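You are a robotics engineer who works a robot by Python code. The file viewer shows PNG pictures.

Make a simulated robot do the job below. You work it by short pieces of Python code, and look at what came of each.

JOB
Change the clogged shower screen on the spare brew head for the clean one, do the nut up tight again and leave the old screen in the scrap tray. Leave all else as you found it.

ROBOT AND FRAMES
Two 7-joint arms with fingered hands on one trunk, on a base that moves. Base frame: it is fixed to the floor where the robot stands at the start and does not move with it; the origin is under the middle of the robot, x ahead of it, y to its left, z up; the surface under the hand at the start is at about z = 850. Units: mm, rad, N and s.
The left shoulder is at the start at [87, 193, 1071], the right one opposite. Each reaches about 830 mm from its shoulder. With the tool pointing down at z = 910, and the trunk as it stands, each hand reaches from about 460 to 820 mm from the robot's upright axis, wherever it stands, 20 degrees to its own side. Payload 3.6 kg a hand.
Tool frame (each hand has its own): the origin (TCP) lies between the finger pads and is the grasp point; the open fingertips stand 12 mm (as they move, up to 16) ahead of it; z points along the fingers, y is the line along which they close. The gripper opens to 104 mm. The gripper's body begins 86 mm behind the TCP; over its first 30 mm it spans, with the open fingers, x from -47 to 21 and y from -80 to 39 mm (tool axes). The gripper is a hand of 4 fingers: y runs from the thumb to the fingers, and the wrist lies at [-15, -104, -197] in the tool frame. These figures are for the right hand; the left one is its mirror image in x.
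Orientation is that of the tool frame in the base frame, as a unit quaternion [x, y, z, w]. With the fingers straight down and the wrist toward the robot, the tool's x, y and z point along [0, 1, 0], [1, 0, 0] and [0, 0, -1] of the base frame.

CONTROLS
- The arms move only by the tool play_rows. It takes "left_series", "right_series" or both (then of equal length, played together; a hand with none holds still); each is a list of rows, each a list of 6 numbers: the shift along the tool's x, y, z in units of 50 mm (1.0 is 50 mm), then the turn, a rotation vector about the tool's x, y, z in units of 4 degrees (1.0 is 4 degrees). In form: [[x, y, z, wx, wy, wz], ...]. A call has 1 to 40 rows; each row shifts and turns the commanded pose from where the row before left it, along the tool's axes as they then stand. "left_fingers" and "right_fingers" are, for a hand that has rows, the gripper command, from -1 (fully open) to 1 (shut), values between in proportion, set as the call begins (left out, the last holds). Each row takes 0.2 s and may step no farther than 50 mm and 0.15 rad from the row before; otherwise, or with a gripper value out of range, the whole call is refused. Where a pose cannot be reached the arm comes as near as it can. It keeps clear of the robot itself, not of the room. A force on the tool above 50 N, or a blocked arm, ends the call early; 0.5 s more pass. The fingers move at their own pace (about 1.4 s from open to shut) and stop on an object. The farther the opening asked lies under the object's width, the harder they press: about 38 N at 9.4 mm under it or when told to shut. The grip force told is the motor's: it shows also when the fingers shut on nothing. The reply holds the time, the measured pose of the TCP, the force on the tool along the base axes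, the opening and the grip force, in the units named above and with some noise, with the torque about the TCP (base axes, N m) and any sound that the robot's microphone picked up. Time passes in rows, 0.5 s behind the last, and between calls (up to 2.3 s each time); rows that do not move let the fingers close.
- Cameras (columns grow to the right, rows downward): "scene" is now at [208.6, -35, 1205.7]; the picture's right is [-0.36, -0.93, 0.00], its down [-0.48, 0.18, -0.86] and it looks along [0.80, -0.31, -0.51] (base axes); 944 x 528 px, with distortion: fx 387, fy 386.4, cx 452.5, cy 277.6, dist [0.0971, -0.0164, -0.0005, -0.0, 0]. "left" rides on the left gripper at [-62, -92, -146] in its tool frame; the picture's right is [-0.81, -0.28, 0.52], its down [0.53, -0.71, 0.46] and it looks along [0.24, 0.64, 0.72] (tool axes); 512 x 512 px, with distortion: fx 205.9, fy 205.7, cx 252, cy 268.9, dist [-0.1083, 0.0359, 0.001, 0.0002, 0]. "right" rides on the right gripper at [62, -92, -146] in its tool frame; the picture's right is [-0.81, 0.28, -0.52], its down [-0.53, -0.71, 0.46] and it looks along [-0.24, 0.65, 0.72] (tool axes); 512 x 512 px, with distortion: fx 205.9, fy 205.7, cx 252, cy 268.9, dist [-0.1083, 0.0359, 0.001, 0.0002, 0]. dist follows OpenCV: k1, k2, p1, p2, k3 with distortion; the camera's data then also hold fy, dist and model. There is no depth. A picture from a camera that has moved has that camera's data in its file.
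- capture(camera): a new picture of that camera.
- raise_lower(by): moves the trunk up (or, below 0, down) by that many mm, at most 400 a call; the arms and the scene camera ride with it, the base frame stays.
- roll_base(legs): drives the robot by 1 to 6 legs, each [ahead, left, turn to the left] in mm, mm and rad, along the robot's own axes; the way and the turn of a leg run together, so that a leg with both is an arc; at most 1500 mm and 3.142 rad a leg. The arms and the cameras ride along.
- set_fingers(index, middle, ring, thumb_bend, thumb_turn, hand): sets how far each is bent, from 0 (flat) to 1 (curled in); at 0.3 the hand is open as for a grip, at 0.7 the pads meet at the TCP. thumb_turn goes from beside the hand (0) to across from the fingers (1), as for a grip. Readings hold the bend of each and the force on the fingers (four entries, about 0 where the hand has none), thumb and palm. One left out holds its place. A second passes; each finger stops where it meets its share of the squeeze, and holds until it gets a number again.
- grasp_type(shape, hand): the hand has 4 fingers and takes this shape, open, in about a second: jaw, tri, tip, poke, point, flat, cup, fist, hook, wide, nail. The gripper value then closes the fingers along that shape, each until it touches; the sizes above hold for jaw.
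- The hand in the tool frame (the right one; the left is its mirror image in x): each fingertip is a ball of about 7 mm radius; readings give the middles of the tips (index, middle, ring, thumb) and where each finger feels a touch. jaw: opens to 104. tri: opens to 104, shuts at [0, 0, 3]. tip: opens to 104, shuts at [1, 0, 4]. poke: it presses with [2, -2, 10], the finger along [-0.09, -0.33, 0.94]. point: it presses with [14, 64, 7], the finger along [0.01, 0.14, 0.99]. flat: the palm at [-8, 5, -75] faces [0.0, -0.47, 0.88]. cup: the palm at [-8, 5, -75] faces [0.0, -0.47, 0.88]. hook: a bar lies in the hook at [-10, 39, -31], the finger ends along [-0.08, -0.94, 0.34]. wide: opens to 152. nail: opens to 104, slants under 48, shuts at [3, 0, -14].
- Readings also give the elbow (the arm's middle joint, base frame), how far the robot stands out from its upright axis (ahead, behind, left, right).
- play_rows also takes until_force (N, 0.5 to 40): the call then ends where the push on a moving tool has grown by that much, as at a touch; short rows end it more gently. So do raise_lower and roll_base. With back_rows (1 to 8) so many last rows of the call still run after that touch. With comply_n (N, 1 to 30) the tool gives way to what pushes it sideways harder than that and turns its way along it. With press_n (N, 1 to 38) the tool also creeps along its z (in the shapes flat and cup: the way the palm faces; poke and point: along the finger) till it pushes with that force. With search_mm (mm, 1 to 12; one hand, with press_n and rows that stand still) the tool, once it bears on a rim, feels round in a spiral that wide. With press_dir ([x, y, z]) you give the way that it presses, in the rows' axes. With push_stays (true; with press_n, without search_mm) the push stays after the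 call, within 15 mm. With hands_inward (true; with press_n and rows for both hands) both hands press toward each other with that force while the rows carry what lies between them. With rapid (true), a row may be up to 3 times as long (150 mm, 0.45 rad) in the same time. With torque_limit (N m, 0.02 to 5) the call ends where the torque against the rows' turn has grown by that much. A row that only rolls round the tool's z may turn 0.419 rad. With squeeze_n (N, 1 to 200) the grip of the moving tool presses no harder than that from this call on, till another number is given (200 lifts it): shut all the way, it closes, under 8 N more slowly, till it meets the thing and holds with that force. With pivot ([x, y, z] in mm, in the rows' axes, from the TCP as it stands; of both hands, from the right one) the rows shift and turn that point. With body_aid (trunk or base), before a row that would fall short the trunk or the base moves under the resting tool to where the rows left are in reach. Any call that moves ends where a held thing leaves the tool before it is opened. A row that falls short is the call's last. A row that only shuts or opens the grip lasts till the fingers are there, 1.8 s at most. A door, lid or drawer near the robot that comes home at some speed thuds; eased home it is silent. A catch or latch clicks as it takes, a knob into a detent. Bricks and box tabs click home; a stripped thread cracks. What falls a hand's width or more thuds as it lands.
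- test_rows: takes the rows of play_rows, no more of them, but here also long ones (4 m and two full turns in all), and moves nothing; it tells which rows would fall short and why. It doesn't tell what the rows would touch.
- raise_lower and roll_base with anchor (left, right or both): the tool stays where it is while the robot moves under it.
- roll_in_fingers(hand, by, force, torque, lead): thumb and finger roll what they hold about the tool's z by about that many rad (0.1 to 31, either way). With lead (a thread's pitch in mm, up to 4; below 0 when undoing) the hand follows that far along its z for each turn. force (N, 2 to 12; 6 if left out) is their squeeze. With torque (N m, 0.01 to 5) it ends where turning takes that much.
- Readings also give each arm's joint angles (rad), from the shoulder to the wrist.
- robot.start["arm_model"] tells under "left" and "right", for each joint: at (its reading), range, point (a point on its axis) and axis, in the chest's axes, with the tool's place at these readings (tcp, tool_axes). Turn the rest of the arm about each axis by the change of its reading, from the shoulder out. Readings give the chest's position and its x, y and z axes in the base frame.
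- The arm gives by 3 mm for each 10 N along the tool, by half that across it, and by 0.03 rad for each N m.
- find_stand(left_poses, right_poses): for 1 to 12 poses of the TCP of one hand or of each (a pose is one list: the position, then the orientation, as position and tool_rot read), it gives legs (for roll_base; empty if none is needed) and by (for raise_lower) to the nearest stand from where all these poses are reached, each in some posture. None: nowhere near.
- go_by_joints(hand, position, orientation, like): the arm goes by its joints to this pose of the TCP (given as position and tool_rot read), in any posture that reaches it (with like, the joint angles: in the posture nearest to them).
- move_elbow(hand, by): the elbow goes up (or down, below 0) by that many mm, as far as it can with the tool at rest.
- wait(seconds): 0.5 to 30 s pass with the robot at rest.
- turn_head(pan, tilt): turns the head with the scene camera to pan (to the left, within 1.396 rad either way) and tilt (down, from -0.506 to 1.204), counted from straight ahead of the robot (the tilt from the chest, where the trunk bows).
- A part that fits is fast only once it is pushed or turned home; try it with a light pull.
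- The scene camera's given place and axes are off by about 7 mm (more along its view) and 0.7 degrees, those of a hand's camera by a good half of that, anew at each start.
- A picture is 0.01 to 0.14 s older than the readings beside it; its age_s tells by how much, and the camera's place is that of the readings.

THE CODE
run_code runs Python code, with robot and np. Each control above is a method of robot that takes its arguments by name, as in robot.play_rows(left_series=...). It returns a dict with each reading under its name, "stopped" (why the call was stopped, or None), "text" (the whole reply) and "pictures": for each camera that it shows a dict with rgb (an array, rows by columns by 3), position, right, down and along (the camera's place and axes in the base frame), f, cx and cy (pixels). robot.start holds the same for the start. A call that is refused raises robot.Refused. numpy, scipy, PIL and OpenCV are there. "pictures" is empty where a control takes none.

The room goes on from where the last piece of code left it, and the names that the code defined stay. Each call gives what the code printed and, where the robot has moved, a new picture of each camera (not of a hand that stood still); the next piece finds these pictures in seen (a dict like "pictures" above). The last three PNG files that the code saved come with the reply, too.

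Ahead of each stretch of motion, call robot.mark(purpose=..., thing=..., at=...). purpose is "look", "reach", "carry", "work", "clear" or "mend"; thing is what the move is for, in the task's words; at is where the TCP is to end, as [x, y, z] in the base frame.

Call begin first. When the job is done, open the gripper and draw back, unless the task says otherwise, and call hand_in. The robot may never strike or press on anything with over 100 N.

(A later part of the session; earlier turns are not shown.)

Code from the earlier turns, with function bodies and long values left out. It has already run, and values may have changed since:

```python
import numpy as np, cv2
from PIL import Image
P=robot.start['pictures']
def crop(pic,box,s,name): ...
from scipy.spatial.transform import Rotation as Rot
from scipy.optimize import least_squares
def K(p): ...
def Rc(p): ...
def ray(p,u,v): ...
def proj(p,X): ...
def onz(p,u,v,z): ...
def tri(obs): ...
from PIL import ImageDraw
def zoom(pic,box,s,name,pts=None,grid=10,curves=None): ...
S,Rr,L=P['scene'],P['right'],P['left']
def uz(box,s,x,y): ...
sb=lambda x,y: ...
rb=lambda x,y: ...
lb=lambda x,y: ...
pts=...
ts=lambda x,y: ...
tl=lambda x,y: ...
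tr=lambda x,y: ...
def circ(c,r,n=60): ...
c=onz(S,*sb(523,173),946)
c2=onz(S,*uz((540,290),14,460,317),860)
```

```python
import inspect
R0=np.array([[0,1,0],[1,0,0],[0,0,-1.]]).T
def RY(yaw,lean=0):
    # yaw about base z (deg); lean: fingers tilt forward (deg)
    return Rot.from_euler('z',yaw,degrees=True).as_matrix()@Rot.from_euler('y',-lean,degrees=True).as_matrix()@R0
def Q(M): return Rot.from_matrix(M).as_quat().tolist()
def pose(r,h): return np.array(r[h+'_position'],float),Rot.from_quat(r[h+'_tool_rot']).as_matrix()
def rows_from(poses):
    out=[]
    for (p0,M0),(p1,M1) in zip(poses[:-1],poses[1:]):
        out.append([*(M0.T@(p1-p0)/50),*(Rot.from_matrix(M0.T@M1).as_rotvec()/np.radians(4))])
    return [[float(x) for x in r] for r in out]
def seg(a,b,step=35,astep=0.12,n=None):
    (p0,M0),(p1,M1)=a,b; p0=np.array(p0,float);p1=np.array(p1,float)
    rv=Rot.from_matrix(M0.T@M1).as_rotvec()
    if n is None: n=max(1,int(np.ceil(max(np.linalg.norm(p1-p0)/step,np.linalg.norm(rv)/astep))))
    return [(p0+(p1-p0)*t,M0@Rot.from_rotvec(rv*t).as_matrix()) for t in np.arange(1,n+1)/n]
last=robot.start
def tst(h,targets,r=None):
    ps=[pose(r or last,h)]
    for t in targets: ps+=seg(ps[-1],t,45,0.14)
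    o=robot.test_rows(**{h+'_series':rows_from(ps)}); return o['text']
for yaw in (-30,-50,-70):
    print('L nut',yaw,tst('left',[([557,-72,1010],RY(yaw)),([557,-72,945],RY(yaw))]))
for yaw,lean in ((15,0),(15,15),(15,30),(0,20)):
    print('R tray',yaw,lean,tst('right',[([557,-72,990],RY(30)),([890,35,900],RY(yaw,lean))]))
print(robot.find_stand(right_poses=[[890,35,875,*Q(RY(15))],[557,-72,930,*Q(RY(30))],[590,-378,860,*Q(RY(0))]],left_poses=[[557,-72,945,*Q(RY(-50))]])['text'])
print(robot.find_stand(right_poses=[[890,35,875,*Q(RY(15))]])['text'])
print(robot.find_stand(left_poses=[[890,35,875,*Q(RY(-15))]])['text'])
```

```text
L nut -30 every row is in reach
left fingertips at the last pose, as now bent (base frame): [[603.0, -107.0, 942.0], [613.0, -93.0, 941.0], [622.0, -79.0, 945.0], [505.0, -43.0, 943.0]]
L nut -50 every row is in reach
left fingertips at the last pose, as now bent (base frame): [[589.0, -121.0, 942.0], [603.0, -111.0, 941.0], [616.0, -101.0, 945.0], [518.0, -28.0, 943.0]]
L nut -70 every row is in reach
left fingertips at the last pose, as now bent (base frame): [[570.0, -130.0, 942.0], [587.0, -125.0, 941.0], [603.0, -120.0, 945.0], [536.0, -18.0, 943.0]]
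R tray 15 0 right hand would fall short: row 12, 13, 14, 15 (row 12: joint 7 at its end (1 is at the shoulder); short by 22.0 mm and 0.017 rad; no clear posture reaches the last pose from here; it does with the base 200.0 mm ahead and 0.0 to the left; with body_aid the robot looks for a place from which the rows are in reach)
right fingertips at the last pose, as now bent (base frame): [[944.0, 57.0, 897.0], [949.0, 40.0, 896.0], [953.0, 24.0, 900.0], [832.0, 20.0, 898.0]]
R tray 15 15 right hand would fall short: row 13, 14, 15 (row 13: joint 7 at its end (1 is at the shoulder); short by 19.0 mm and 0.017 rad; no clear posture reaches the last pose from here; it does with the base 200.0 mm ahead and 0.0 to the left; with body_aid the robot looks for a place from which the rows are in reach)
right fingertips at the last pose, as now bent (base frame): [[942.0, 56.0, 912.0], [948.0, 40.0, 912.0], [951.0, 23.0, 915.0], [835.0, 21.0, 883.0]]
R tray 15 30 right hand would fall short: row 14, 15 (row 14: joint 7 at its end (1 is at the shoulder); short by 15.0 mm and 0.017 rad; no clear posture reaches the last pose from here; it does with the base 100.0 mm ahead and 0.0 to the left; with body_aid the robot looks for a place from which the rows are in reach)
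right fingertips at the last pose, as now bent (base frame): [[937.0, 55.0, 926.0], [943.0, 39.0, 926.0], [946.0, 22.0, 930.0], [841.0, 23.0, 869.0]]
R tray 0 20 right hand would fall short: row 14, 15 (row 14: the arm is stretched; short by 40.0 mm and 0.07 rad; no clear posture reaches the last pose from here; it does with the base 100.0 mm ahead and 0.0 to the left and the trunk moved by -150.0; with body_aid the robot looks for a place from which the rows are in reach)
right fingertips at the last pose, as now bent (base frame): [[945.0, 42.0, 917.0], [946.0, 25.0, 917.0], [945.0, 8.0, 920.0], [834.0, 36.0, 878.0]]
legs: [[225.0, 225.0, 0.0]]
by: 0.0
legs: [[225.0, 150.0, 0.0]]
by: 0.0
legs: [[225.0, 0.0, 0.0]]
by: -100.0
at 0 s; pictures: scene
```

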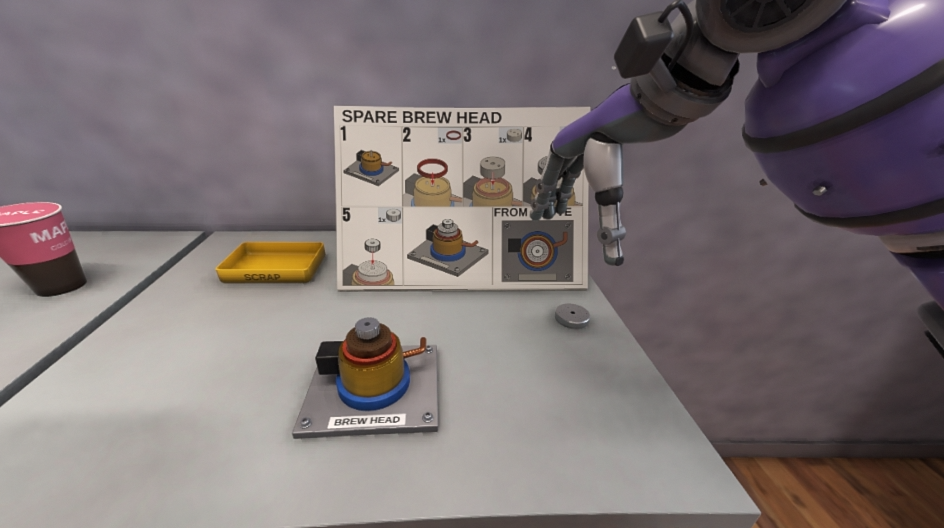

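```python
AM=robot.start['arm_model']
def fk(h,q,r=None):
    r=r or last; m=AM[h]
    Rm=np.eye(3);t=np.zeros(3);js=[]
    for a,p,ax,qq in zip(m['at'],m['point'],m['axis'],q):
        p=np.array(p);ax=np.array(ax)/np.linalg.norm(ax)
        js.append(Rm@p+t)
        Rj=Rot.from_rotvec(ax*(qq-a)).as_matrix()
        t=Rm@(p-Rj@p)+t;Rm=Rm@Rj
    C=np.array(r['chest axes']).T;c=np.array(r['chest position'])
    return C@(Rm@np.array(m['tcp'])+t)+c,C@Rm@np.array(m['tool_axes']).T,np.array([C@j+c for j in js])
def ik(h,p,M,q0,w=3.):
    lo,hi=np.array(AM[h]['range']).T
    def f(q):
        pp,MM,_=fk(h,q); return np.r_[pp-p,300*Rot.from_matrix(MM.T@M).as_rotvec(),w*(q-q0)]
    s=least_squares(f,np.clip(q0,lo+1e-3,hi-1e-3),bounds=(lo,hi)); 
    return s.x,np.linalg.norm(s.fun[:6])
for h in ('left','right'):
    print(fk(h,last[h+'_joint angles'])[2].round(0))
qL=np.array(last['left_joint angles']);qR=np.array(last['right_joint angles'])
np.set_printoptions(suppress=True,linewidth=160)
for d in ([0,0],[100,0],[100,60],[140,80],[150,150]):
    print('base',d); D=np.array([*d,0.])
    for nm,h,p,ys in (('Lnut','left',[557,-72,945],(-20,-45,-70)),('Ltray','left',[885,40,865],(-30,-10,10)),('Rnut','right',[557,-72,930],(-20,10,40)),('Rtray','right',[885,40,865],(-20,0,20,40)),('Rclean','right',[590,-378,860],(-40,-10,20))):
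        for y in ys:
            q,e=ik(h,np.array(p)-D,RY(y),qL if h=='left' else qR)
            print('  ',nm,y,q.round(2),round(e,1))
```

```text
[[  86.  125. 1071.]
 [  86.  193. 1071.]
 [ 157.  253. 1066.]
 [ 337.  380. 1076.]
 [ 387.  339. 1148.]
 [ 440.  218. 1293.]
 [ 473.  218. 1249.]]
[[  86. -125. 1071.]
 [  86. -193. 1071.]
 [ 132. -273. 1055.]
 [ 258. -453. 1039.]
 [ 320. -418. 1106.]
 [ 405. -303. 1239.]
 [ 438. -303. 1195.]]
base [0, 0]
   Lnut -20 [ 1.92  0.18 -1.03  1.7   0.8  -1.7   0.87] 0.0
   Lnut -45 [ 1.88  0.23 -0.95  1.65  1.01 -1.53  0.39] 0.0
   Lnut -70 [ 1.85  0.19 -0.84  1.48  1.24 -1.53 -0.15] 0.1
   Ltray -30 [ 2.07 -0.06 -0.82  0.2   1.02 -0.82 -0.37] 99.4
   Ltray -10 [ 2.07 -0.1  -0.93  0.2   0.82 -0.8   0.12] 89.9
   Ltray 10 [ 2.08 -0.14 -1.02  0.2   0.64 -0.87  0.61] 91.4
   Rnut -20 [ 1.9   0.44 -1.06  1.89 -2.41  2.01 -1.74] 0.1
   Rnut 10 [ 1.78  0.53 -0.89  1.95 -2.31  1.75 -2.27] 0.0
   Rnut 40 [ 1.73  0.59 -0.79  1.86 -2.03  1.54 -2.85] 0.0
   Rtray -20 [ 2.08 -0.26 -1.14  0.2  -2.56  0.94 -2.2 ] 116.0
   Rtray 0 [ 2.07 -0.22 -1.04  0.2  -2.44  0.82 -2.63] 106.3
   Rtray 20 [ 2.13 -0.14 -1.64  0.25 -1.64  0.7  -3.  ] 107.8
   Rtray 40 [ 2.18 -0.   -1.82  0.58 -1.58  0.61 -3.  ] 136.5
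   Rclean -40 [ 1.53  0.99 -0.73  1.73 -2.48  1.64 -2.02] 0.0
   Rclean -10 [ 1.45  1.1  -0.65  1.71 -2.2   1.31 -2.55] 0.0
   Rclean 20 [ 2.54  1.24 -2.1   1.65 -1.59  0.74 -3.  ] 26.6
base [100, 0]
   Lnut -20 [ 1.88  0.19 -1.05  2.06  0.83 -1.92  1.13] 0.0
   Lnut -45 [ 1.83  0.28 -0.97  2.04  1.01 -1.68  0.68] 0.0
   Lnut -70 [ 1.78  0.28 -0.88  1.93  1.24 -1.58  0.17] 0.0
   Ltray -30 [ 2.08 -0.07 -0.8   0.21  1.01 -0.99 -0.36] 15.8
   Ltray -10 [ 2.09 -0.11 -0.94  0.22  0.84 -0.97  0.14] 6.3
   Ltray 10 [ 2.1  -0.17 -1.06  0.21  0.69 -1.04  0.62] 8.9
   Rnut -20 [ 2.15  0.56 -1.34  2.26 -2.07  2.01 -1.28] 0.1
   Rnut 10 [ 1.73  0.59 -0.86  2.33 -2.24  1.95 -2.03] 0.0
   Rnut 40 [ 1.66  0.71 -0.76  2.26 -1.99  1.63 -2.58] 0.0
   Rtray -20 [ 2.1  -0.31 -1.12  0.2  -2.56  1.11 -2.19] 37.0
   Rtray 0 [ 2.09 -0.27 -1.03  0.2  -2.44  0.98 -2.61] 25.2
   Rtray 20 [ 2.14 -0.16 -1.52  0.28 -1.73  0.87 -3.  ] 25.7
   Rtray 40 [ 2.2   0.08 -1.75  0.76 -1.58  0.75 -3.  ] 63.8
   Rclean -40 [ 1.36  1.32 -0.71  2.14 -2.32  1.61 -1.78] 0.1
   Rclean -10 [ 1.44  1.53 -0.87  2.1  -2.08  1.1  -2.29] 0.1
   Rclean 20 [ 1.66  1.56 -1.11  1.98 -1.69  0.89 -3.  ] 14.5
base [100, 60]
   Lnut -20 [ 1.92  0.02 -1.11  1.9   0.78 -1.9   1.16] 0.0
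   Lnut -45 [ 1.88  0.11 -1.04  1.9   0.94 -1.66  0.73] 0.0
   Lnut -70 [ 1.83  0.13 -0.96  1.8   1.16 -1.55  0.22] 0.0
   Ltray -30 [ 2.08 -0.17 -0.84  0.2   0.97 -0.95 -0.25] 25.2
   Ltray -10 [ 2.09 -0.21 -0.97  0.2   0.8  -0.95  0.25] 18.5
   Ltray 10 [ 2.1  -0.26 -1.09  0.2   0.66 -1.04  0.72] 23.8
   Rnut -20 [ 2.03  0.76 -1.19  2.35 -2.11  2.01 -1.44] 0.1
   Rnut 10 [ 1.65  0.8  -0.74  2.38 -2.15  1.84 -2.14] 0.0
   Rnut 40 [ 1.57  0.9  -0.63  2.27 -1.87  1.56 -2.73] 0.0
   Rtray -20 [ 2.1  -0.23 -1.1   0.2  -2.54  1.11 -2.28] 19.5
   Rtray 0 [ 2.09 -0.17 -1.    0.21 -2.41  1.   -2.72] 10.1
   Rtray 20 [ 2.16  0.01 -1.61  0.45 -1.64  0.87 -3.  ] 17.3
   Rtray 40 [ 2.22  0.22 -1.77  0.89 -1.58  0.74 -3.  ] 66.0
   Rclean -40 [ 1.42  1.48 -0.82  2.03 -2.24  1.39 -1.87] 0.1
   Rclean -10 [ 1.5   1.61 -0.97  1.95 -1.95  0.96 -2.49] 0.1
   Rclean 20 [ 0.57  1.84 -0.26  1.94 -1.58  0.57 -3.  ] 44.2
base [140, 80]
   Lnut -20 [ 1.93 -0.07 -1.15  1.95  0.78 -1.97  1.27] 0.0
   Lnut -45 [ 1.89  0.04 -1.08  1.97  0.92 -1.72  0.85] 0.0
   Lnut -70 [ 1.84  0.08 -1.    1.89  1.13 -1.57  0.36] 0.0
   Ltray -30 [ 2.02 -0.12 -0.91  0.43  0.93 -1.05 -0.08] 0.7
   Ltray -10 [ 2.01 -0.11 -1.04  0.56  0.74 -1.12  0.46] 0.4
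   Ltray 10 [ 2.07 -0.24 -1.11  0.37  0.63 -1.18  0.82] 0.8
   Rnut -20 [ 2.07  0.86 -1.21  2.51 -2.02  2.01 -1.35] 0.2
   Rnut 10 [ 1.61  0.92 -0.67  2.51 -2.05  1.84 -2.09] 3.6
   Rnut 40 [ 1.49  1.04 -0.54  2.41 -1.79  1.51 -2.69] 0.0
   Rtray -20 [ 1.98  0.   -1.08  0.72 -2.6   1.38 -2.15] 0.2
   Rtray 0 [ 1.94  0.1  -1.01  0.85 -2.48  1.26 -2.5 ] 0.2
   Rtray 20 [ 1.92  0.13 -0.94  0.81 -2.29  1.17 -2.96] 0.2
   Rtray 40 [ 2.23  0.33 -1.75  1.04 -1.58  0.78 -3.  ] 43.3
   Rclean -40 [ 1.53  1.67 -1.02  2.12 -2.19  1.25 -1.84] 0.1
   Rclean -10 [ 1.62  1.77 -1.15  2.02 -1.88  0.86 -2.54] 0.1
   Rclean 20 [ 0.81  1.96 -0.6   2.03 -1.58  0.44 -3.  ] 53.5
base [150, 150]
   Lnut -20 [ 1.97 -0.27 -1.2   1.72  0.74 -1.92  1.29] 0.0
   Lnut -45 [ 1.94 -0.16 -1.15  1.77  0.86 -1.68  0.89] 0.0
   Lnut -70 [ 1.89 -0.11 -1.08  1.71  1.06 -1.52  0.39] 0.0
   Ltray -30 [ 2.08 -0.32 -0.91  0.21  0.91 -0.96 -0.05] 8.9
   Ltray -10 [ 2.09 -0.37 -1.04  0.22  0.74 -1.01  0.45] 7.0
   Ltray 10 [ 2.12 -0.4  -1.34  0.23  0.82 -1.12  0.92] 17.3
   Rnut -20 [ 1.71  1.06 -0.77  2.51 -2.06  2.01 -1.68] 13.8
   Rnut 10 [ 1.5   1.33 -0.58  2.51 -1.89  1.5  -2.24] 4.7
   Rnut 40 [ 1.51  1.47 -0.66  2.38 -1.55  1.16 -2.93] 0.1
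   Rtray -20 [ 1.91  0.22 -1.02  1.   -2.59  1.44 -2.19] 0.1
   Rtray 0 [ 1.87  0.3  -0.96  1.05 -2.45  1.31 -2.55] 0.1
   Rtray 20 [ 1.87  0.32 -0.91  0.98 -2.23  1.21 -3.  ] 0.2
   Rtray 40 [ 2.27  0.5  -1.81  1.2  -1.58  0.75 -3.  ] 51.0
   Rclean -40 [ 1.61  1.76 -1.14  1.95 -2.1   1.07 -2.04] 0.1
   Rclean -10 [ 1.69  1.81 -1.24  1.82 -1.67  0.78 -2.86] 0.1
   Rclean 20 [ 0.65  2.11 -0.69  1.97 -1.57  0.14 -3.  ] 87.4
at 0 s; pictures: none, as the robot has not moved
```

```python
P0={k:robot.capture(camera=k)['pictures'][k] for k in ('scene','left','right')}
robot.mark(purpose='look',thing='room for the base at the table',at=list(last['right_position']))
last=robot.turn_head(pan=-0.37,tilt=0.92)
print(last['text'])
```

```text
clock: 1.3
left_position: [546.0, 203.9, 1095.3]
left_tool_rot: [0.707, 0.707, 0.0, 0.0]
left_contact_force: [0.1, -0.9, -0.7]
left_wrist_torque: [0.03, 0.02, -0.01]
left_width: 103.6
left_grasp_force: 0.0
left_shape: jaw
left_bend: [0.3, 0.3, 0.3, 0.3, 0.97]
left_finger forces: [0.0, 0.0, 0.1, 0.0, 0.0, 0.0]
left_fingertips: [[-6.5, 57.6, 2.7], [11.0, 58.5, 3.7], [28.0, 60.7, 0.3], [0.2, -59.2, 2.5]]
left_joint angles: [2.101, 0.703, -0.682, 1.801, 1.098, -2.011, 0.749]
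left_elbow: [335.8, 380.6, 1076.5]
right_position: [509.5, -287.5, 1042.3]
right_tool_rot: [0.708, 0.706, 0.0, 0.0]
right_contact_force: [0.2, -0.3, -0.3]
right_wrist_torque: [0.04, 0.02, 0.0]
right_width: 103.6
right_grasp_force: 0.0
right_shape: jaw
right_bend: [0.3, 0.3, 0.3, 0.3, 0.97]
right_finger forces: [0.0, 0.0, 0.1, 0.0, 0.1, 0.1]
right_fingertips: [[6.5, 58.3, 2.7], [-10.9, 59.1, 4.3], [-28.4, 59.6, 0.4], [-0.5, -58.8, 1.1]]
right_joint angles: [1.845, 1.031, -0.539, 1.986, -1.932, 1.857, -2.482]
right_elbow: [260.1, -453.0, 1038.6]
trunk travel left (down, up): [-300.0, 236.0]
robot x, y, heading: [-2.1, -1.4, -0.003]
stands out: [621.0, 284.0, 459.0, 531.0]
chest position: [69.7, -0.0, 1081.8]
chest axes: [[0.8266, 0.0, -0.5628], [0.0, 1.0, 0.0], [0.5628, 0.0, 0.8266]]
head pan, tilt: [-0.37, 0.92]
at 1 s; pictures: scene
```

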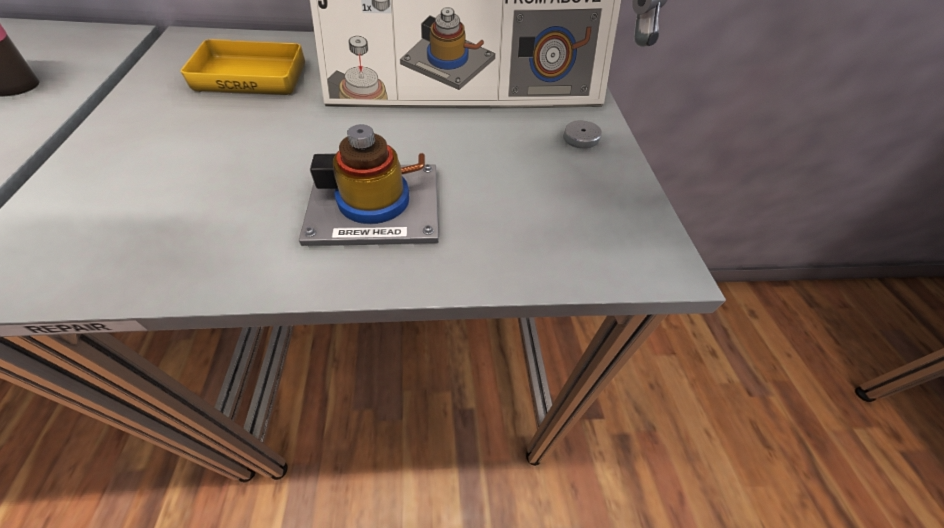

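```python
S1=seen['scene']
for uv in [(280,473),(246,478),(533,460),(862,396),(472,527),(300,527),(600,527)]:
    print(uv,onz(S1,*uv,0).round(0))
for uv in [(724,299),(0,320),(400,309)]: print(uv,onz(S1,*uv,850).round(0))
def rel(p,M,d):
    Rz=Rot.from_euler('z',-d[2]).as_matrix(); return (Rz@(np.array(p,float)-[d[0],d[1],0]),Rz@M)
for d in ([110,40,0],[130,50,0],[100,40,0.12],[80,40,0.2]):
    print('==',d)
    T=lambda p,y,l=0: rel(p,RY(y,l),d)
    print(tst('left',[T([557,-72,1010],-45),T([557,-72,945],-45)]).split('\n')[0])
    for y in (0,):
        print(tst('right',[T([557,-72,980],10),T([557,-72,925],10),T([557,-72,980],10),T([875,35,940],y),T([875,35,865],y)]).split('\n')[0])
    print(tst('right',[T([590,-378,920],-20),T([590,-378,860],-20),T([590,-378,960],-20),T([557,-72,980],10),T([557,-72,925],10)]).split('\n')[0])
```

```text
(280, 473) [577. 317.   0.]
(246, 478) [599. 399.   0.]
(533, 460) [ 355. -329.   -0.]
(862, 396) [  195. -1299.     0.]
(472, 527) [ 277. -113.    0.]
(300, 527) [435. 282.   0.]
(600, 527) [ 167. -411.    0.]
(724, 299) [ 302. -352.  850.]
(0, 320) [521. 275. 850.]
(400, 309) [403. -55. 850.]
== [110, 40, 0]
every row is in reach
every row is in reach
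every row is in reach
== [130, 50, 0]
every row is in reach
every row is in reach
every row is in reach
== [100, 40, 0.12]
every row is in reach
every row is in reach
every row is in reach
== [80, 40, 0.2]
every row is in reach
every row is in reach
every row is in reach
at 1 s; pictures: scene
```

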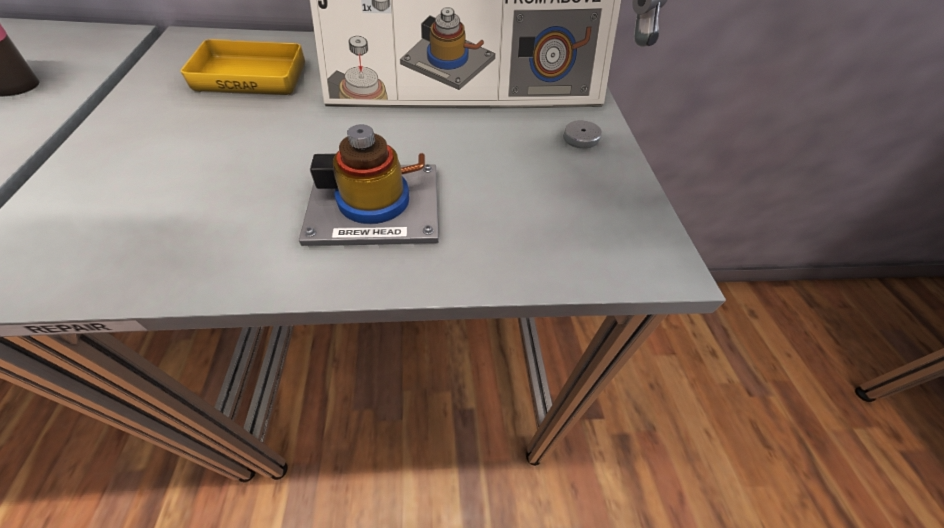

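```python
for d in ([135,55,0],[150,60,0],[120,50,0.12],[135,60,0.12],[110,60,0.2]):
    print('==',d)
    T=lambda p,y,l=0: rel(p,RY(y,l),d)
    print(tst('left',[T([557,-72,1010],-45),T([557,-72,940],-45)]).split('\n')[0][:150])
    for y in (0,15):
        print(y,tst('right',[T([557,-72,980],20),T([557,-72,922],20),T([557,-72,980],20),T([905,33,940],y),T([905,33,862],y)]).split('\n')[0][:150])
    print(tst('right',[T([590,-378,920],-20),T([590,-378,860],-20),T([590,-378,960],-20),T([557,-72,980],20),T([557,-72,922],20)]).split('\n')[0][:150])
    for h,a,q in (('left',T([557,-72,940],-45),qL),('right',T([557,-72,922],20),qR),('right',T([905,33,862],10),qR),('right',T([590,-378,860],-20),qR)):
        print('   ',*[np.round(x,2) for x in ik(h,*a,q)])
```

```text
== [135, 55, 0]
every row is in reach
0 every row is in reach
15 every row is in reach
every row is in reach
    [ 1.86  0.12 -1.06  2.03  0.93 -1.72  0.83] 0.03
    [ 1.59  0.88 -0.7   2.49 -2.06  1.75 -2.22] 0.03
    [ 2.03 -0.06 -0.97  0.43 -2.35  1.05 -2.87] 0.72
    [ 1.57  1.71 -1.07  2.12 -2.08  1.02 -2.18] 0.1
== [150, 60, 0]
every row is in reach
0 right hand would fall short: row 6, 7 (row 6: joint 4 at its end (1 is at the shoulder); short by 9.0 mm and 0.0 rad; another posture of the arm reach
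15 right hand would fall short: row 6, 7 (row 6: joint 4 at its end (1 is at the shoulder); short by 9.0 mm and 0.0 rad; another posture of the arm reach
right hand would fall short: row 19 (row 19: joint 4 at its end (1 is at the shoulder); short by 26.0 mm and 0.0 rad; the last pose is in reach with t
    [ 1.86  0.1  -1.08  2.06  0.93 -1.75  0.88] 0.03
    [ 1.59  0.91 -0.68  2.51 -2.02  1.75 -2.21] 7.12
    [ 1.96  0.05 -0.98  0.7  -2.39  1.15 -2.76] 0.27
    [ 1.61  1.76 -1.13  2.15 -2.07  0.99 -2.19] 0.1
== [120, 50, 0.12]
every row is in reach
0 right hand would fall short: row 6 (row 6: joint 4 at its end (1 is at the shoulder); short by 10.0 mm and 0.0 rad; another posture of the arm reaches
15 right hand would fall short: row 6 (row 6: joint 4 at its end (1 is at the shoulder); short by 10.0 mm and 0.0 rad; another posture of the arm reaches
every row is in reach
    [ 1.88  0.01 -1.09  1.9   0.94 -1.64  0.72] 0.03
    [ 1.52  1.05 -0.61  2.51 -2.02  1.7  -2.2 ] 1.19
    [ 1.98  0.13 -0.95  0.6  -2.37  1.12 -2.8 ] 0.36
    [ 1.69  1.86 -1.24  2.13 -2.06  0.96 -2.17] 0.1
== [135, 60, 0.12]
every row is in reach
0 right hand would fall short: row 5, 6 (row 5: joint 4 at its end (1 is at the shoulder); short by 21.0 mm and 0.0 rad; another posture of the arm reac
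15 right hand would fall short: row 5, 6 (row 5: joint 4 at its end (1 is at the shoulder); short by 21.0 mm and 0.0 rad; another posture of the arm reac
right hand would fall short: row 19, 20 (row 19: joint 4 at its end (1 is at the shoulder); short by 19.0 mm and 0.0 rad; the last pose is in reach wi
    [ 1.89 -0.02 -1.11  1.92  0.93 -1.66  0.77] 0.03
    [ 1.52  1.1  -0.6   2.51 -1.96  1.66 -2.22] 13.17
    [ 1.92  0.23 -0.95  0.82 -2.39  1.19 -2.73] 0.2
    [ 1.74  1.92 -1.3   2.14 -2.04  0.93 -2.21] 0.11
== [110, 60, 0.2]
every row is in reach
0 right hand would fall short: row 5 (row 5: joint 4 at its end (1 is at the shoulder); short by 20.0 mm and 0.0 rad; another posture of the arm reaches
15 right hand would fall short: row 5 (row 5: joint 4 at its end (1 is at the shoulder); short by 20.0 mm and 0.0 rad; another posture of the arm reaches
right hand would fall short: row 21 (row 21: joint 4 at its end (1 is at the shoulder); short by 18.0 mm and 0.0 rad; the last pose is in reach with t
    [ 1.9  -0.11 -1.12  1.76  0.94 -1.58  0.66] 0.03
    [ 1.47  1.28 -0.58  2.51 -1.95  1.53 -2.21] 4.4
    [ 1.94  0.29 -0.92  0.72 -2.37  1.15 -2.79] 0.25
    [ 1.79  1.96 -1.36  2.09 -2.02  0.91 -2.24] 0.1
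at 1 s; pictures: scene
```

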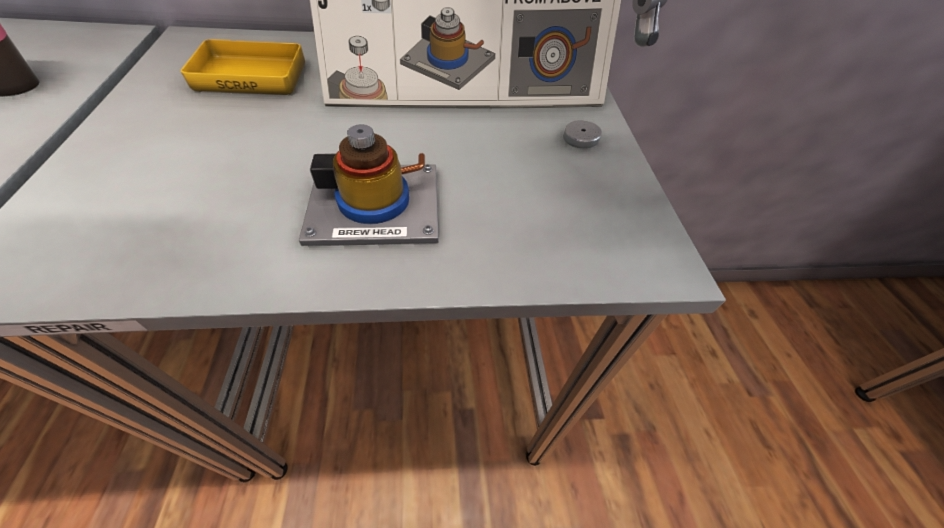

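```python
for d in ([125,45,0],[135,45,0],[135,25,0]):
    print('==',d)
    T=lambda p,y,l=0: rel(p,RY(y,l),d)
    for y,l in ((10,0),(10,8)):
        print(y,l,tst('right',[T([557,-72,990],40),T([557,-72,922],40),T([557,-72,980],40),T([905,33,930],y,l),T([905,33,862],y,l)]).split('\n')[0][:150])
    print(tst('right',[T([590,-378,920],-10),T([590,-378,860],-10),T([590,-378,960],-10),T([557,-72,980],40),T([557,-72,922],40)]).split('\n')[0][:150])
    for h,a,q in (('left',T([557,-72,940],-45),qL),('right',T([557,-72,922],40),qR),('right',T([557,-72,980],40),qR),('right',T([905,33,862],10),qR),('right',T([590,-378,860],-10),qR)):
        print('   ',*[np.round(x,2) for x in ik(h,*a,q)])
```

```text
== [125, 45, 0]
10 0 right hand would fall short: row 19 (row 19: the arm is stretched; short by 11.0 mm and 0.017 rad; the last pose is in reach with the trunk moved by -
10 8 every row is in reach
every row is in reach
    [ 1.85  0.15 -1.05  2.03  0.95 -1.71  0.79] 0.02
    [ 1.55  0.9  -0.65  2.37 -1.9   1.57 -2.63] 0.03
    [ 1.72  0.83 -0.6   2.31 -1.77  1.7  -2.6 ] 0.01
    [ 2.08 -0.16 -0.94  0.22 -2.33  0.97 -2.95] 7.4
    [ 1.55  1.69 -1.05  2.08 -1.98  0.94 -2.4 ] 0.1
== [135, 45, 0]
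10 0 every row is in reach
10 8 every row is in reach
every row is in reach
    [ 1.85  0.15 -1.05  2.06  0.95 -1.72  0.82] 0.03
    [ 1.54  0.91 -0.64  2.41 -1.89  1.57 -2.61] 0.03
    [ 1.72  0.84 -0.59  2.35 -1.75  1.71 -2.57] 0.01
    [ 2.05 -0.11 -0.97  0.36 -2.35  1.03 -2.88] 1.04
    [ 1.58  1.72 -1.09  2.11 -1.97  0.92 -2.4 ] 0.1
== [135, 25, 0]
10 0 right hand would fall short: row 19 (row 19: the arm is stretched; short by 6.0 mm and 0.0 rad; the last pose is in reach with the trunk moved by -50.
10 8 every row is in reach
every row is in reach
    [ 1.84  0.2  -1.02  2.11  0.97 -1.73  0.81] 0.02
    [ 1.58  0.84 -0.69  2.41 -1.94  1.61 -2.55] 0.02
    [ 1.75  0.77 -0.64  2.35 -1.79  1.73 -2.52] 0.01
    [ 2.08 -0.18 -0.96  0.24 -2.35  0.99 -2.89] 3.76
    [ 1.56  1.7  -1.06  2.16 -2.02  0.97 -2.32] 0.1
at 1 s; pictures: scene
```

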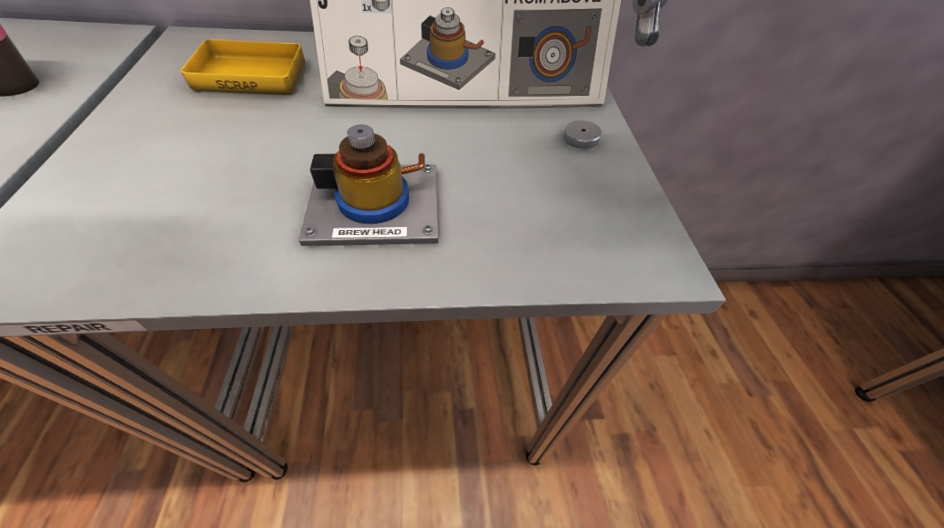

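```python
robot.mark(purpose='reach',thing='brew head (a stand that also reaches the scrap tray)',at=[681,249,1095])
last=robot.roll_base(legs=[[135,45,0]])
print(last['text'])
```

```text
clock: 3.0
left_position: [682.6, 246.0, 1093.6]
left_tool_rot: [0.708, 0.707, 0.0, 0.0]
left_contact_force: [0.6, -0.8, 0.1]
left_wrist_torque: [0.04, -0.02, -0.04]
left_width: 103.6
left_grasp_force: 0.0
left_shape: jaw
left_bend: [0.3, 0.3, 0.3, 0.3, 0.97]
left_finger forces: [0.0, 0.0, 0.0, 0.0, 0.0, 0.0]
left_fingertips: [[-6.5, 57.6, 2.7], [11.0, 58.5, 3.7], [28.0, 60.7, 0.3], [0.2, -59.2, 2.5]]
left_joint angles: [2.101, 0.703, -0.682, 1.801, 1.098, -2.011, 0.749]
left_elbow: [476.7, 423.7, 1074.6]
right_position: [646.1, -245.3, 1042.9]
right_tool_rot: [0.708, 0.706, 0.0, 0.0]
right_contact_force: [-0.7, -0.5, 0.8]
right_wrist_torque: [0.01, 0.02, 0.0]
right_width: 103.8
right_grasp_force: 0.0
right_shape: jaw
right_bend: [0.3, 0.3, 0.3, 0.3, 0.97]
right_finger forces: [0.1, 0.0, 0.0, 0.0, 0.1, 0.0]
right_fingertips: [[6.5, 58.3, 2.7], [-10.9, 59.1, 4.3], [-28.4, 59.6, 0.4], [-0.5, -58.8, 1.1]]
right_joint angles: [1.845, 1.031, -0.539, 1.988, -1.932, 1.857, -2.482]
right_elbow: [395.1, -409.9, 1038.6]
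trunk travel left (down, up): [-300.0, 236.0]
robot x, y, heading: [137.5, 42.3, -0.001]
stands out: [622.0, 284.0, 459.0, 531.0]
chest position: [208.8, 43.6, 1081.8]
chest axes: [[0.8264, -0.0015, -0.5631], [0.0017, 1.0, -0.0002], [0.5631, -0.0008, 0.8264]]
head pan, tilt: [-0.368, 0.92]
at 3 s; pictures: scene, right, left
```

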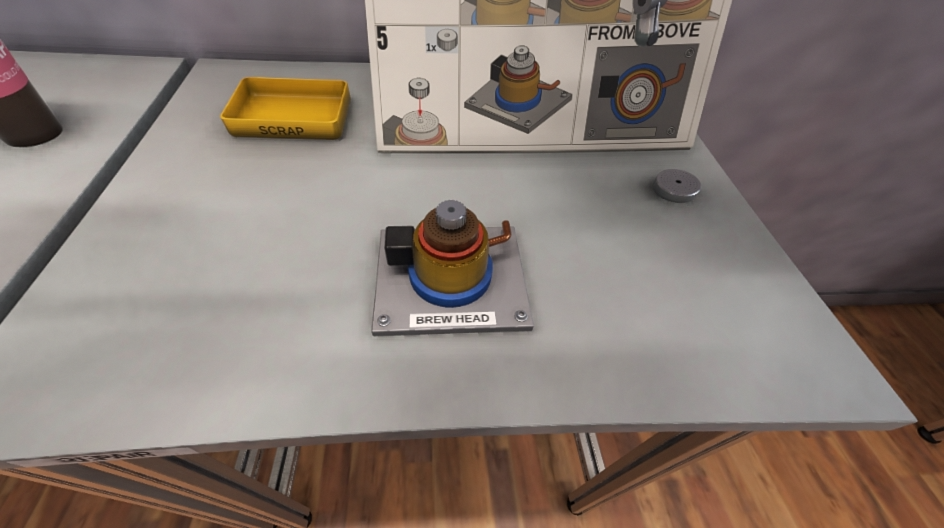

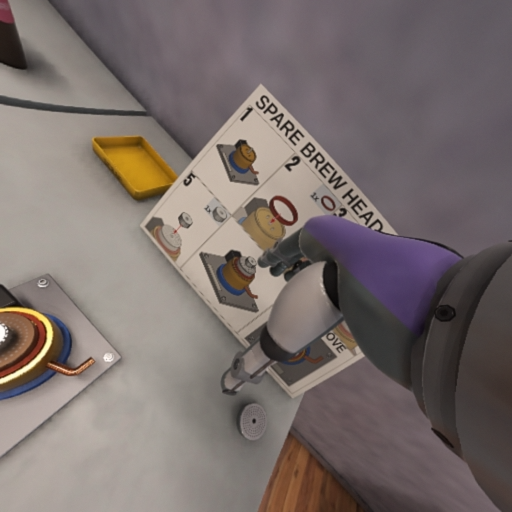

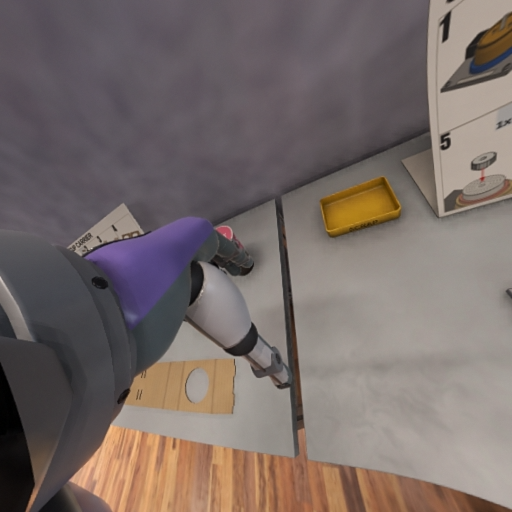

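```python
def avg(cam,n=6):
    ps=[robot.capture(camera=cam)['pictures'][cam] for _ in range(n)]
    p=dict(ps[-1]); p['rgb']=np.mean([q['rgb'].astype(float) for q in ps],0).round().astype(np.uint8)
    for k in ('position','right','down','along'): p[k]=np.mean([q[k] for q in ps],0)
    return p
P2={k:avg(k) for k in ('scene','right','left')}
S2=P2['scene']; print(S2['position'],S2['along'])
zoom(S2,(405,190,505,290),10,'a.png')
zoom(S2,(645,160,715,210),14,'b.png')
zoom(P2['right'],(225,395,280,450),16,'c.png')
```

```text
[ 329.3   15.2 1171.4] [ 0.5644 -0.2196 -0.7957]
at 3 s; pictures: a.png, b.png, c.png
```

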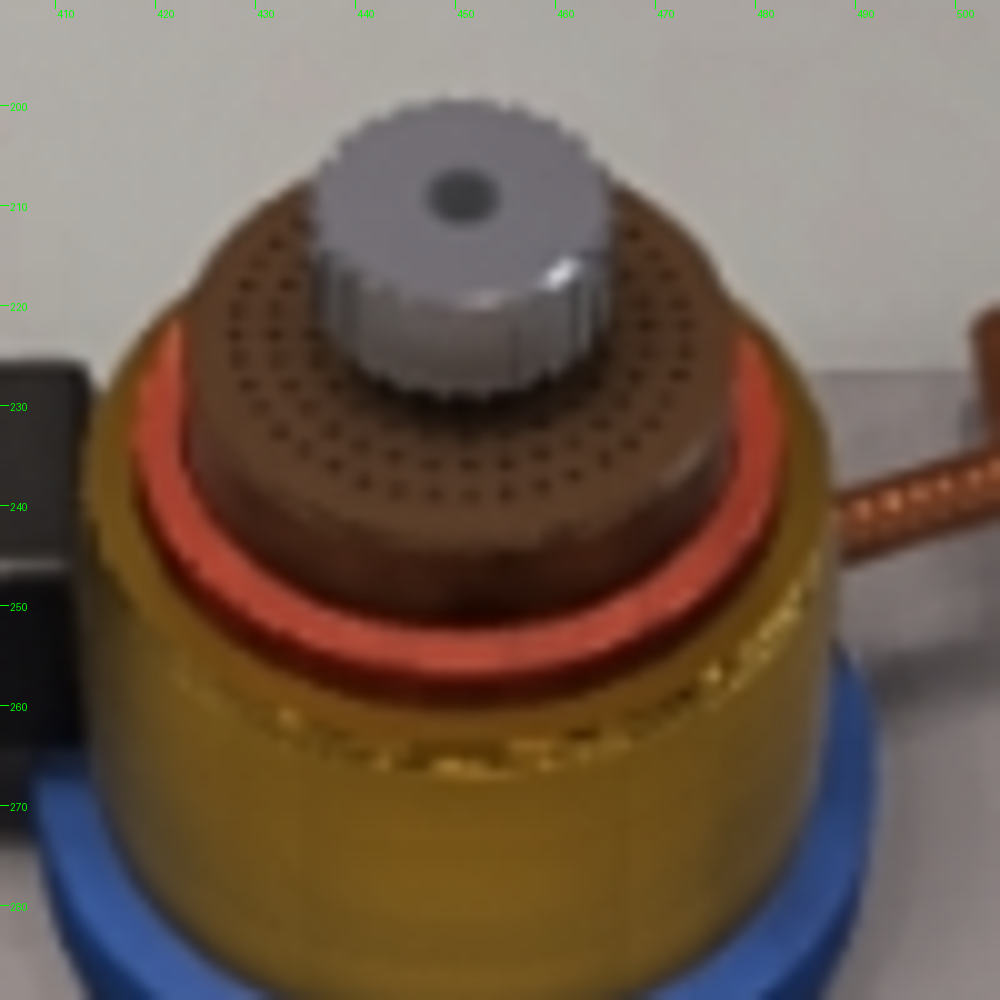

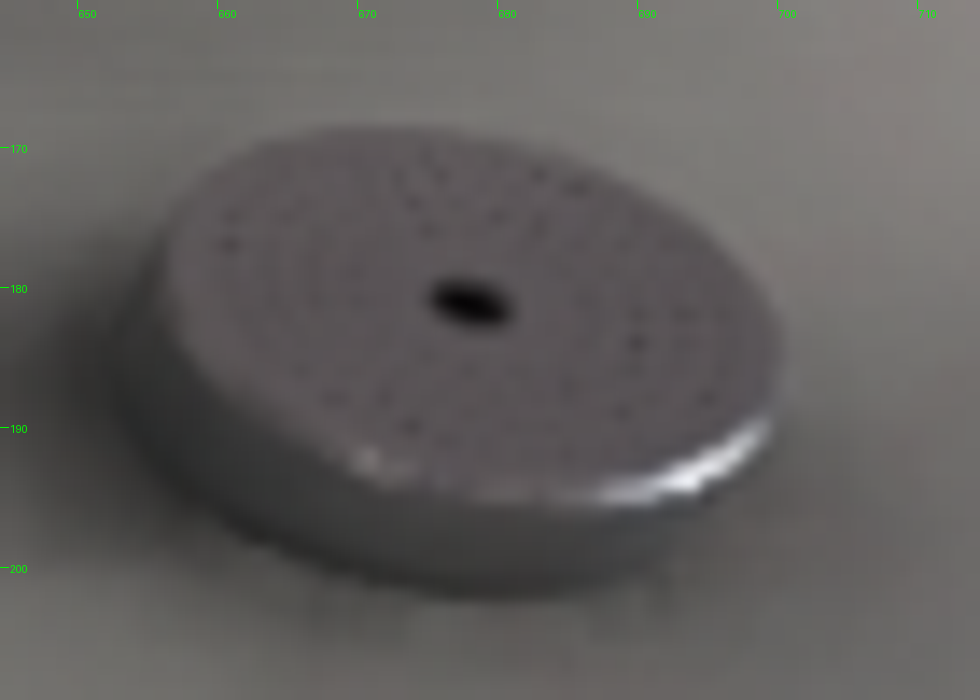

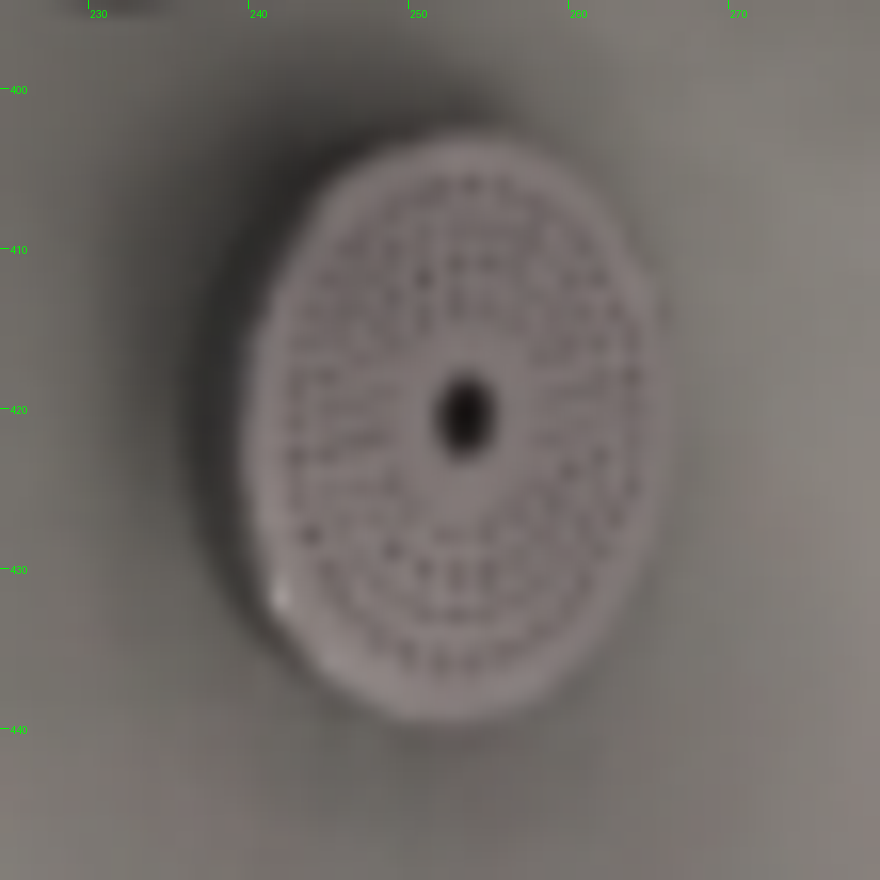

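```python
from scipy.spatial.transform import Slerp
def path(start,ctrl,Mend,step=40,astep=0.12,nmin=2,rot_span=(0,1)):
    """Bezier through control points (start, *ctrl), eased, even steps"""
    pts_=np.array([start[0],*ctrl],float)
    ts=np.linspace(0,1,400); B=pts_[None].repeat(400,0)
    while B.shape[1]>1: B=B[:,:-1]*(1-ts[:,None,None])+B[:,1:]*ts[:,None,None]
    B=B[:,0]; s=np.r_[0,np.cumsum(np.linalg.norm(np.diff(B,axis=0),axis=1))]
    rv=Rot.from_matrix(start[1].T@Mend).as_rotvec()
    for n in range(nmin,41):
        u=np.arange(n+1)/n; e=0.45*u+0.55*(3*u**2-2*u**3)
        er=np.clip((e-rot_span[0])/(rot_span[1]-rot_span[0]),0,1)
        if np.diff(e).max()*s[-1]<=step and np.diff(er).max()*np.linalg.norm(rv)<=astep: break
    return [(np.array([np.interp(x*s[-1],s,B[:,i]) for i in range(3)]) if s[-1]>1e-6 else B[0],start[1]@Rot.from_rotvec(rv*y).as_matrix()) for x,y in zip(e,er)]
def gv(w): return float(np.clip(1-2*w/104,-1,1))
def brief(r,h):
    p,M=pose(r,h)
    print(h,'t',r['clock'],'stop',r['stopped'],'pos',p,'yaw %.1f'%np.degrees(np.arctan2(M[1,1],M[0,1])),'z',M[:,2].round(3),'F',r[h+'_contact_force'],'T',r[h+'_wrist_torque'],'w',r[h+'_width'],'gf',r[h+'_grasp_force'])
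    print('   tips',r[h+'_fingertips'],'ff',r[h+'_finger forces'],'q',r[h+'_joint angles'])
    extra=[l for l in r['text'].split('\n') if not l.startswith(('left_','right_','clock','trunk travel','robot x','stands out','chest','head pan'))]
    if extra: print('   ',extra)
print(onz(S2,*uz((405,190),10,463,196),945))
robot.mark(purpose='reach',thing='nut',at=[557,-72,985])
last=robot.grasp_type(shape='tip',hand='left'); brief(last,'left')
YL=-58
ps=path(pose(last,'left'),[[600,30,1040],[557,-72,1030],[557,-72,985]],RY(YL))
rows=rows_from(ps); t=robot.test_rows(left_series=rows)['text']; print(len(rows),t)
if t.startswith('every'):
    last=robot.play_rows(left_series=rows,left_fingers=gv(46)); print(last['text'])
```

```text
[558.4304323  -72.38314897 945.        ]
left t 3.9 stop None pos [ 682.6  246.1 1093.9] yaw -0.1 z [ 0.  0. -1.] F [0.0, 0.7, -0.2] T [-0.01, -0.02, 0.0] w 97.6 gf 0.0
   tips [[0.1, 58.6, 3.0], [9.4, -4.6, -41.7], [25.4, -6.6, -51.1], [0.2, -59.2, 2.5]] ff [0.1, 0.1, 0.0, 0.1, 0.1, 0.0] q [2.101, 0.703, -0.682, 1.801, 1.098, -2.011, 0.75]
12 every row is in reach
left fingertips at the last pose, as now bent (base frame): [[588.0, -121.0, 984.0], [562.0, -64.0, 1031.0], [574.0, -53.0, 1040.0], [525.0, -21.0, 984.0]]
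clock: 6.9
left_position: [558.1, -71.5, 986.7]
left_tool_rot: [0.961, 0.275, 0.002, -0.003]
left_contact_force: [0.1, -0.6, -0.1]
left_wrist_torque: [-0.02, 0.01, 0.0]
left_width: 44.5
left_grasp_force: 0.0
left_shape: tip
left_bend: [0.52, 0.93, 0.95, 0.54, 1.0]
left_finger forces: [0.0, 0.0, 0.1, 0.0, 0.0, 0.0]
left_fingertips: [[0.2, 28.4, 3.4], [8.9, -3.9, -46.2], [24.9, -6.5, -54.5], [-0.3, -30.7, 3.2]]
left_joint angles: [2.129, 0.251, -1.143, 1.981, 1.29, -1.473, 0.672]
left_elbow: [530.5, 288.6, 1069.3]
right_position: [646.1, -245.2, 1043.1]
right_tool_rot: [0.708, 0.706, 0.0, 0.0]
right_contact_force: [0.4, -0.1, 0.3]
right_wrist_torque: [0.02, 0.0, 0.04]
right_width: 103.8
right_grasp_force: 0.0
right_shape: jaw
right_bend: [0.3, 0.3, 0.3, 0.3, 0.97]
right_finger forces: [0.0, 0.0, 0.1, 0.0, 0.0, 0.0]
right_fingertips: [[6.5, 58.3, 2.7], [-10.9, 59.1, 4.3], [-28.4, 59.6, 0.4], [-0.5, -58.8, 1.1]]
right_joint angles: [1.843, 1.021, -0.525, 1.984, -1.936, 1.871, -2.485]
right_elbow: [397.2, -404.3, 1038.4]
left joints allow a turn about the tool's z of: [2.793, -2.094]
trunk travel left (down, up): [-300.0, 236.0]
robot x, y, heading: [137.9, 42.4, -0.001]
stands out: [586.0, 284.0, 310.0, 530.0]
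chest position: [207.5, 44.1, 1079.7]
chest axes: [[0.8258, -0.0014, -0.5639], [0.0017, 1.0, 0.0], [0.5639, -0.0009, 0.8258]]
head pan, tilt: [-0.37, 0.92]
at 7 s; pictures: scene, left
```

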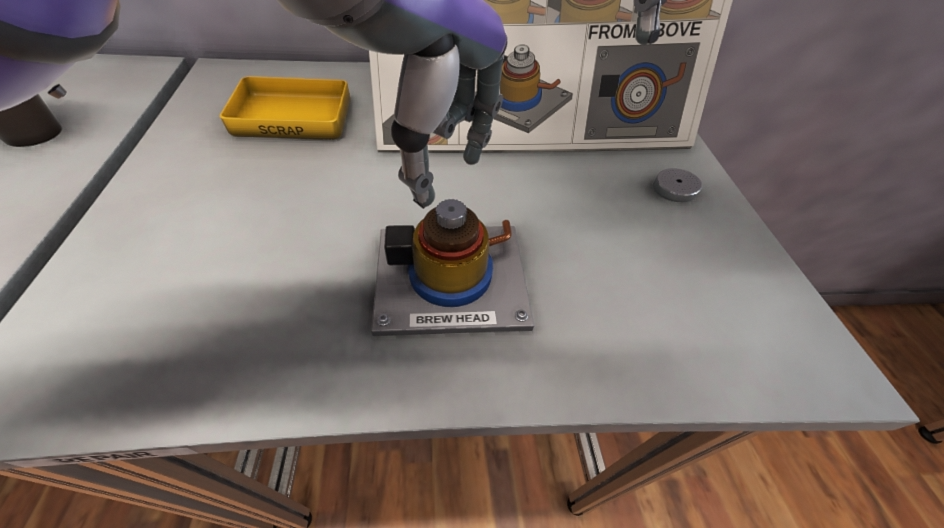

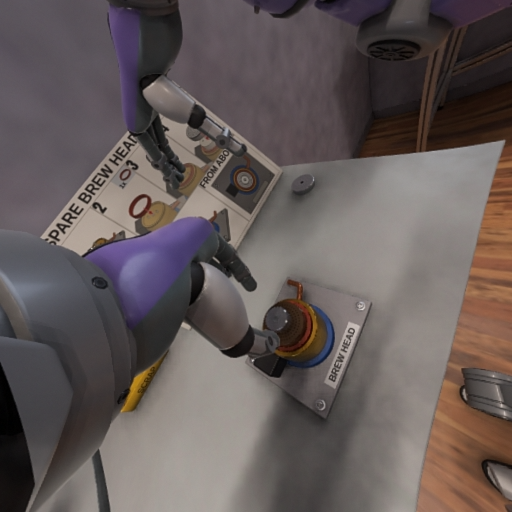

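```python
P3={k:avg(k) for k in ('scene','right','left')}; r3=last
def tipsw(r,h):
    p,M=pose(r,h); return p+np.array(r[h+'_fingertips'])@M.T
def ball(p,X,r=7,n=24):
    d=X-np.array(p['position']);d/=np.linalg.norm(d);a=np.cross(d,[0,0,1.]);a/=np.linalg.norm(a);b=np.cross(d,a)
    t=np.linspace(0,2*np.pi,n,endpoint=False); return proj(p,X+r*(np.outer(np.cos(t),a)+np.outer(np.sin(t),b)))
T=tipsw(last,'left'); print(T)
zoom(P3['scene'],(390,120,520,250),8,'a.png',curves=[ball(P3['scene'],T[i]) for i in (0,3)])
zoom(P3['left'],(215,250,345,380),8,'b.png',curves=[ball(P3['left'],T[i]) for i in (0,3)])
zoom(P3['right'],(0,150,256,406),4,'c.png',curves=[ball(P3['right'],T[i]) for i in (0,3)])
```

```text
[[ 573.30098463  -95.47121219  983.16856226]
 [ 563.48809569  -63.79997038 1032.96594826]
 [ 575.67228719  -53.18690799 1041.36585208]
 [ 541.61193063  -45.5845416   983.64180045]]
at 7 s; pictures: a.png, b.png, c.png
```

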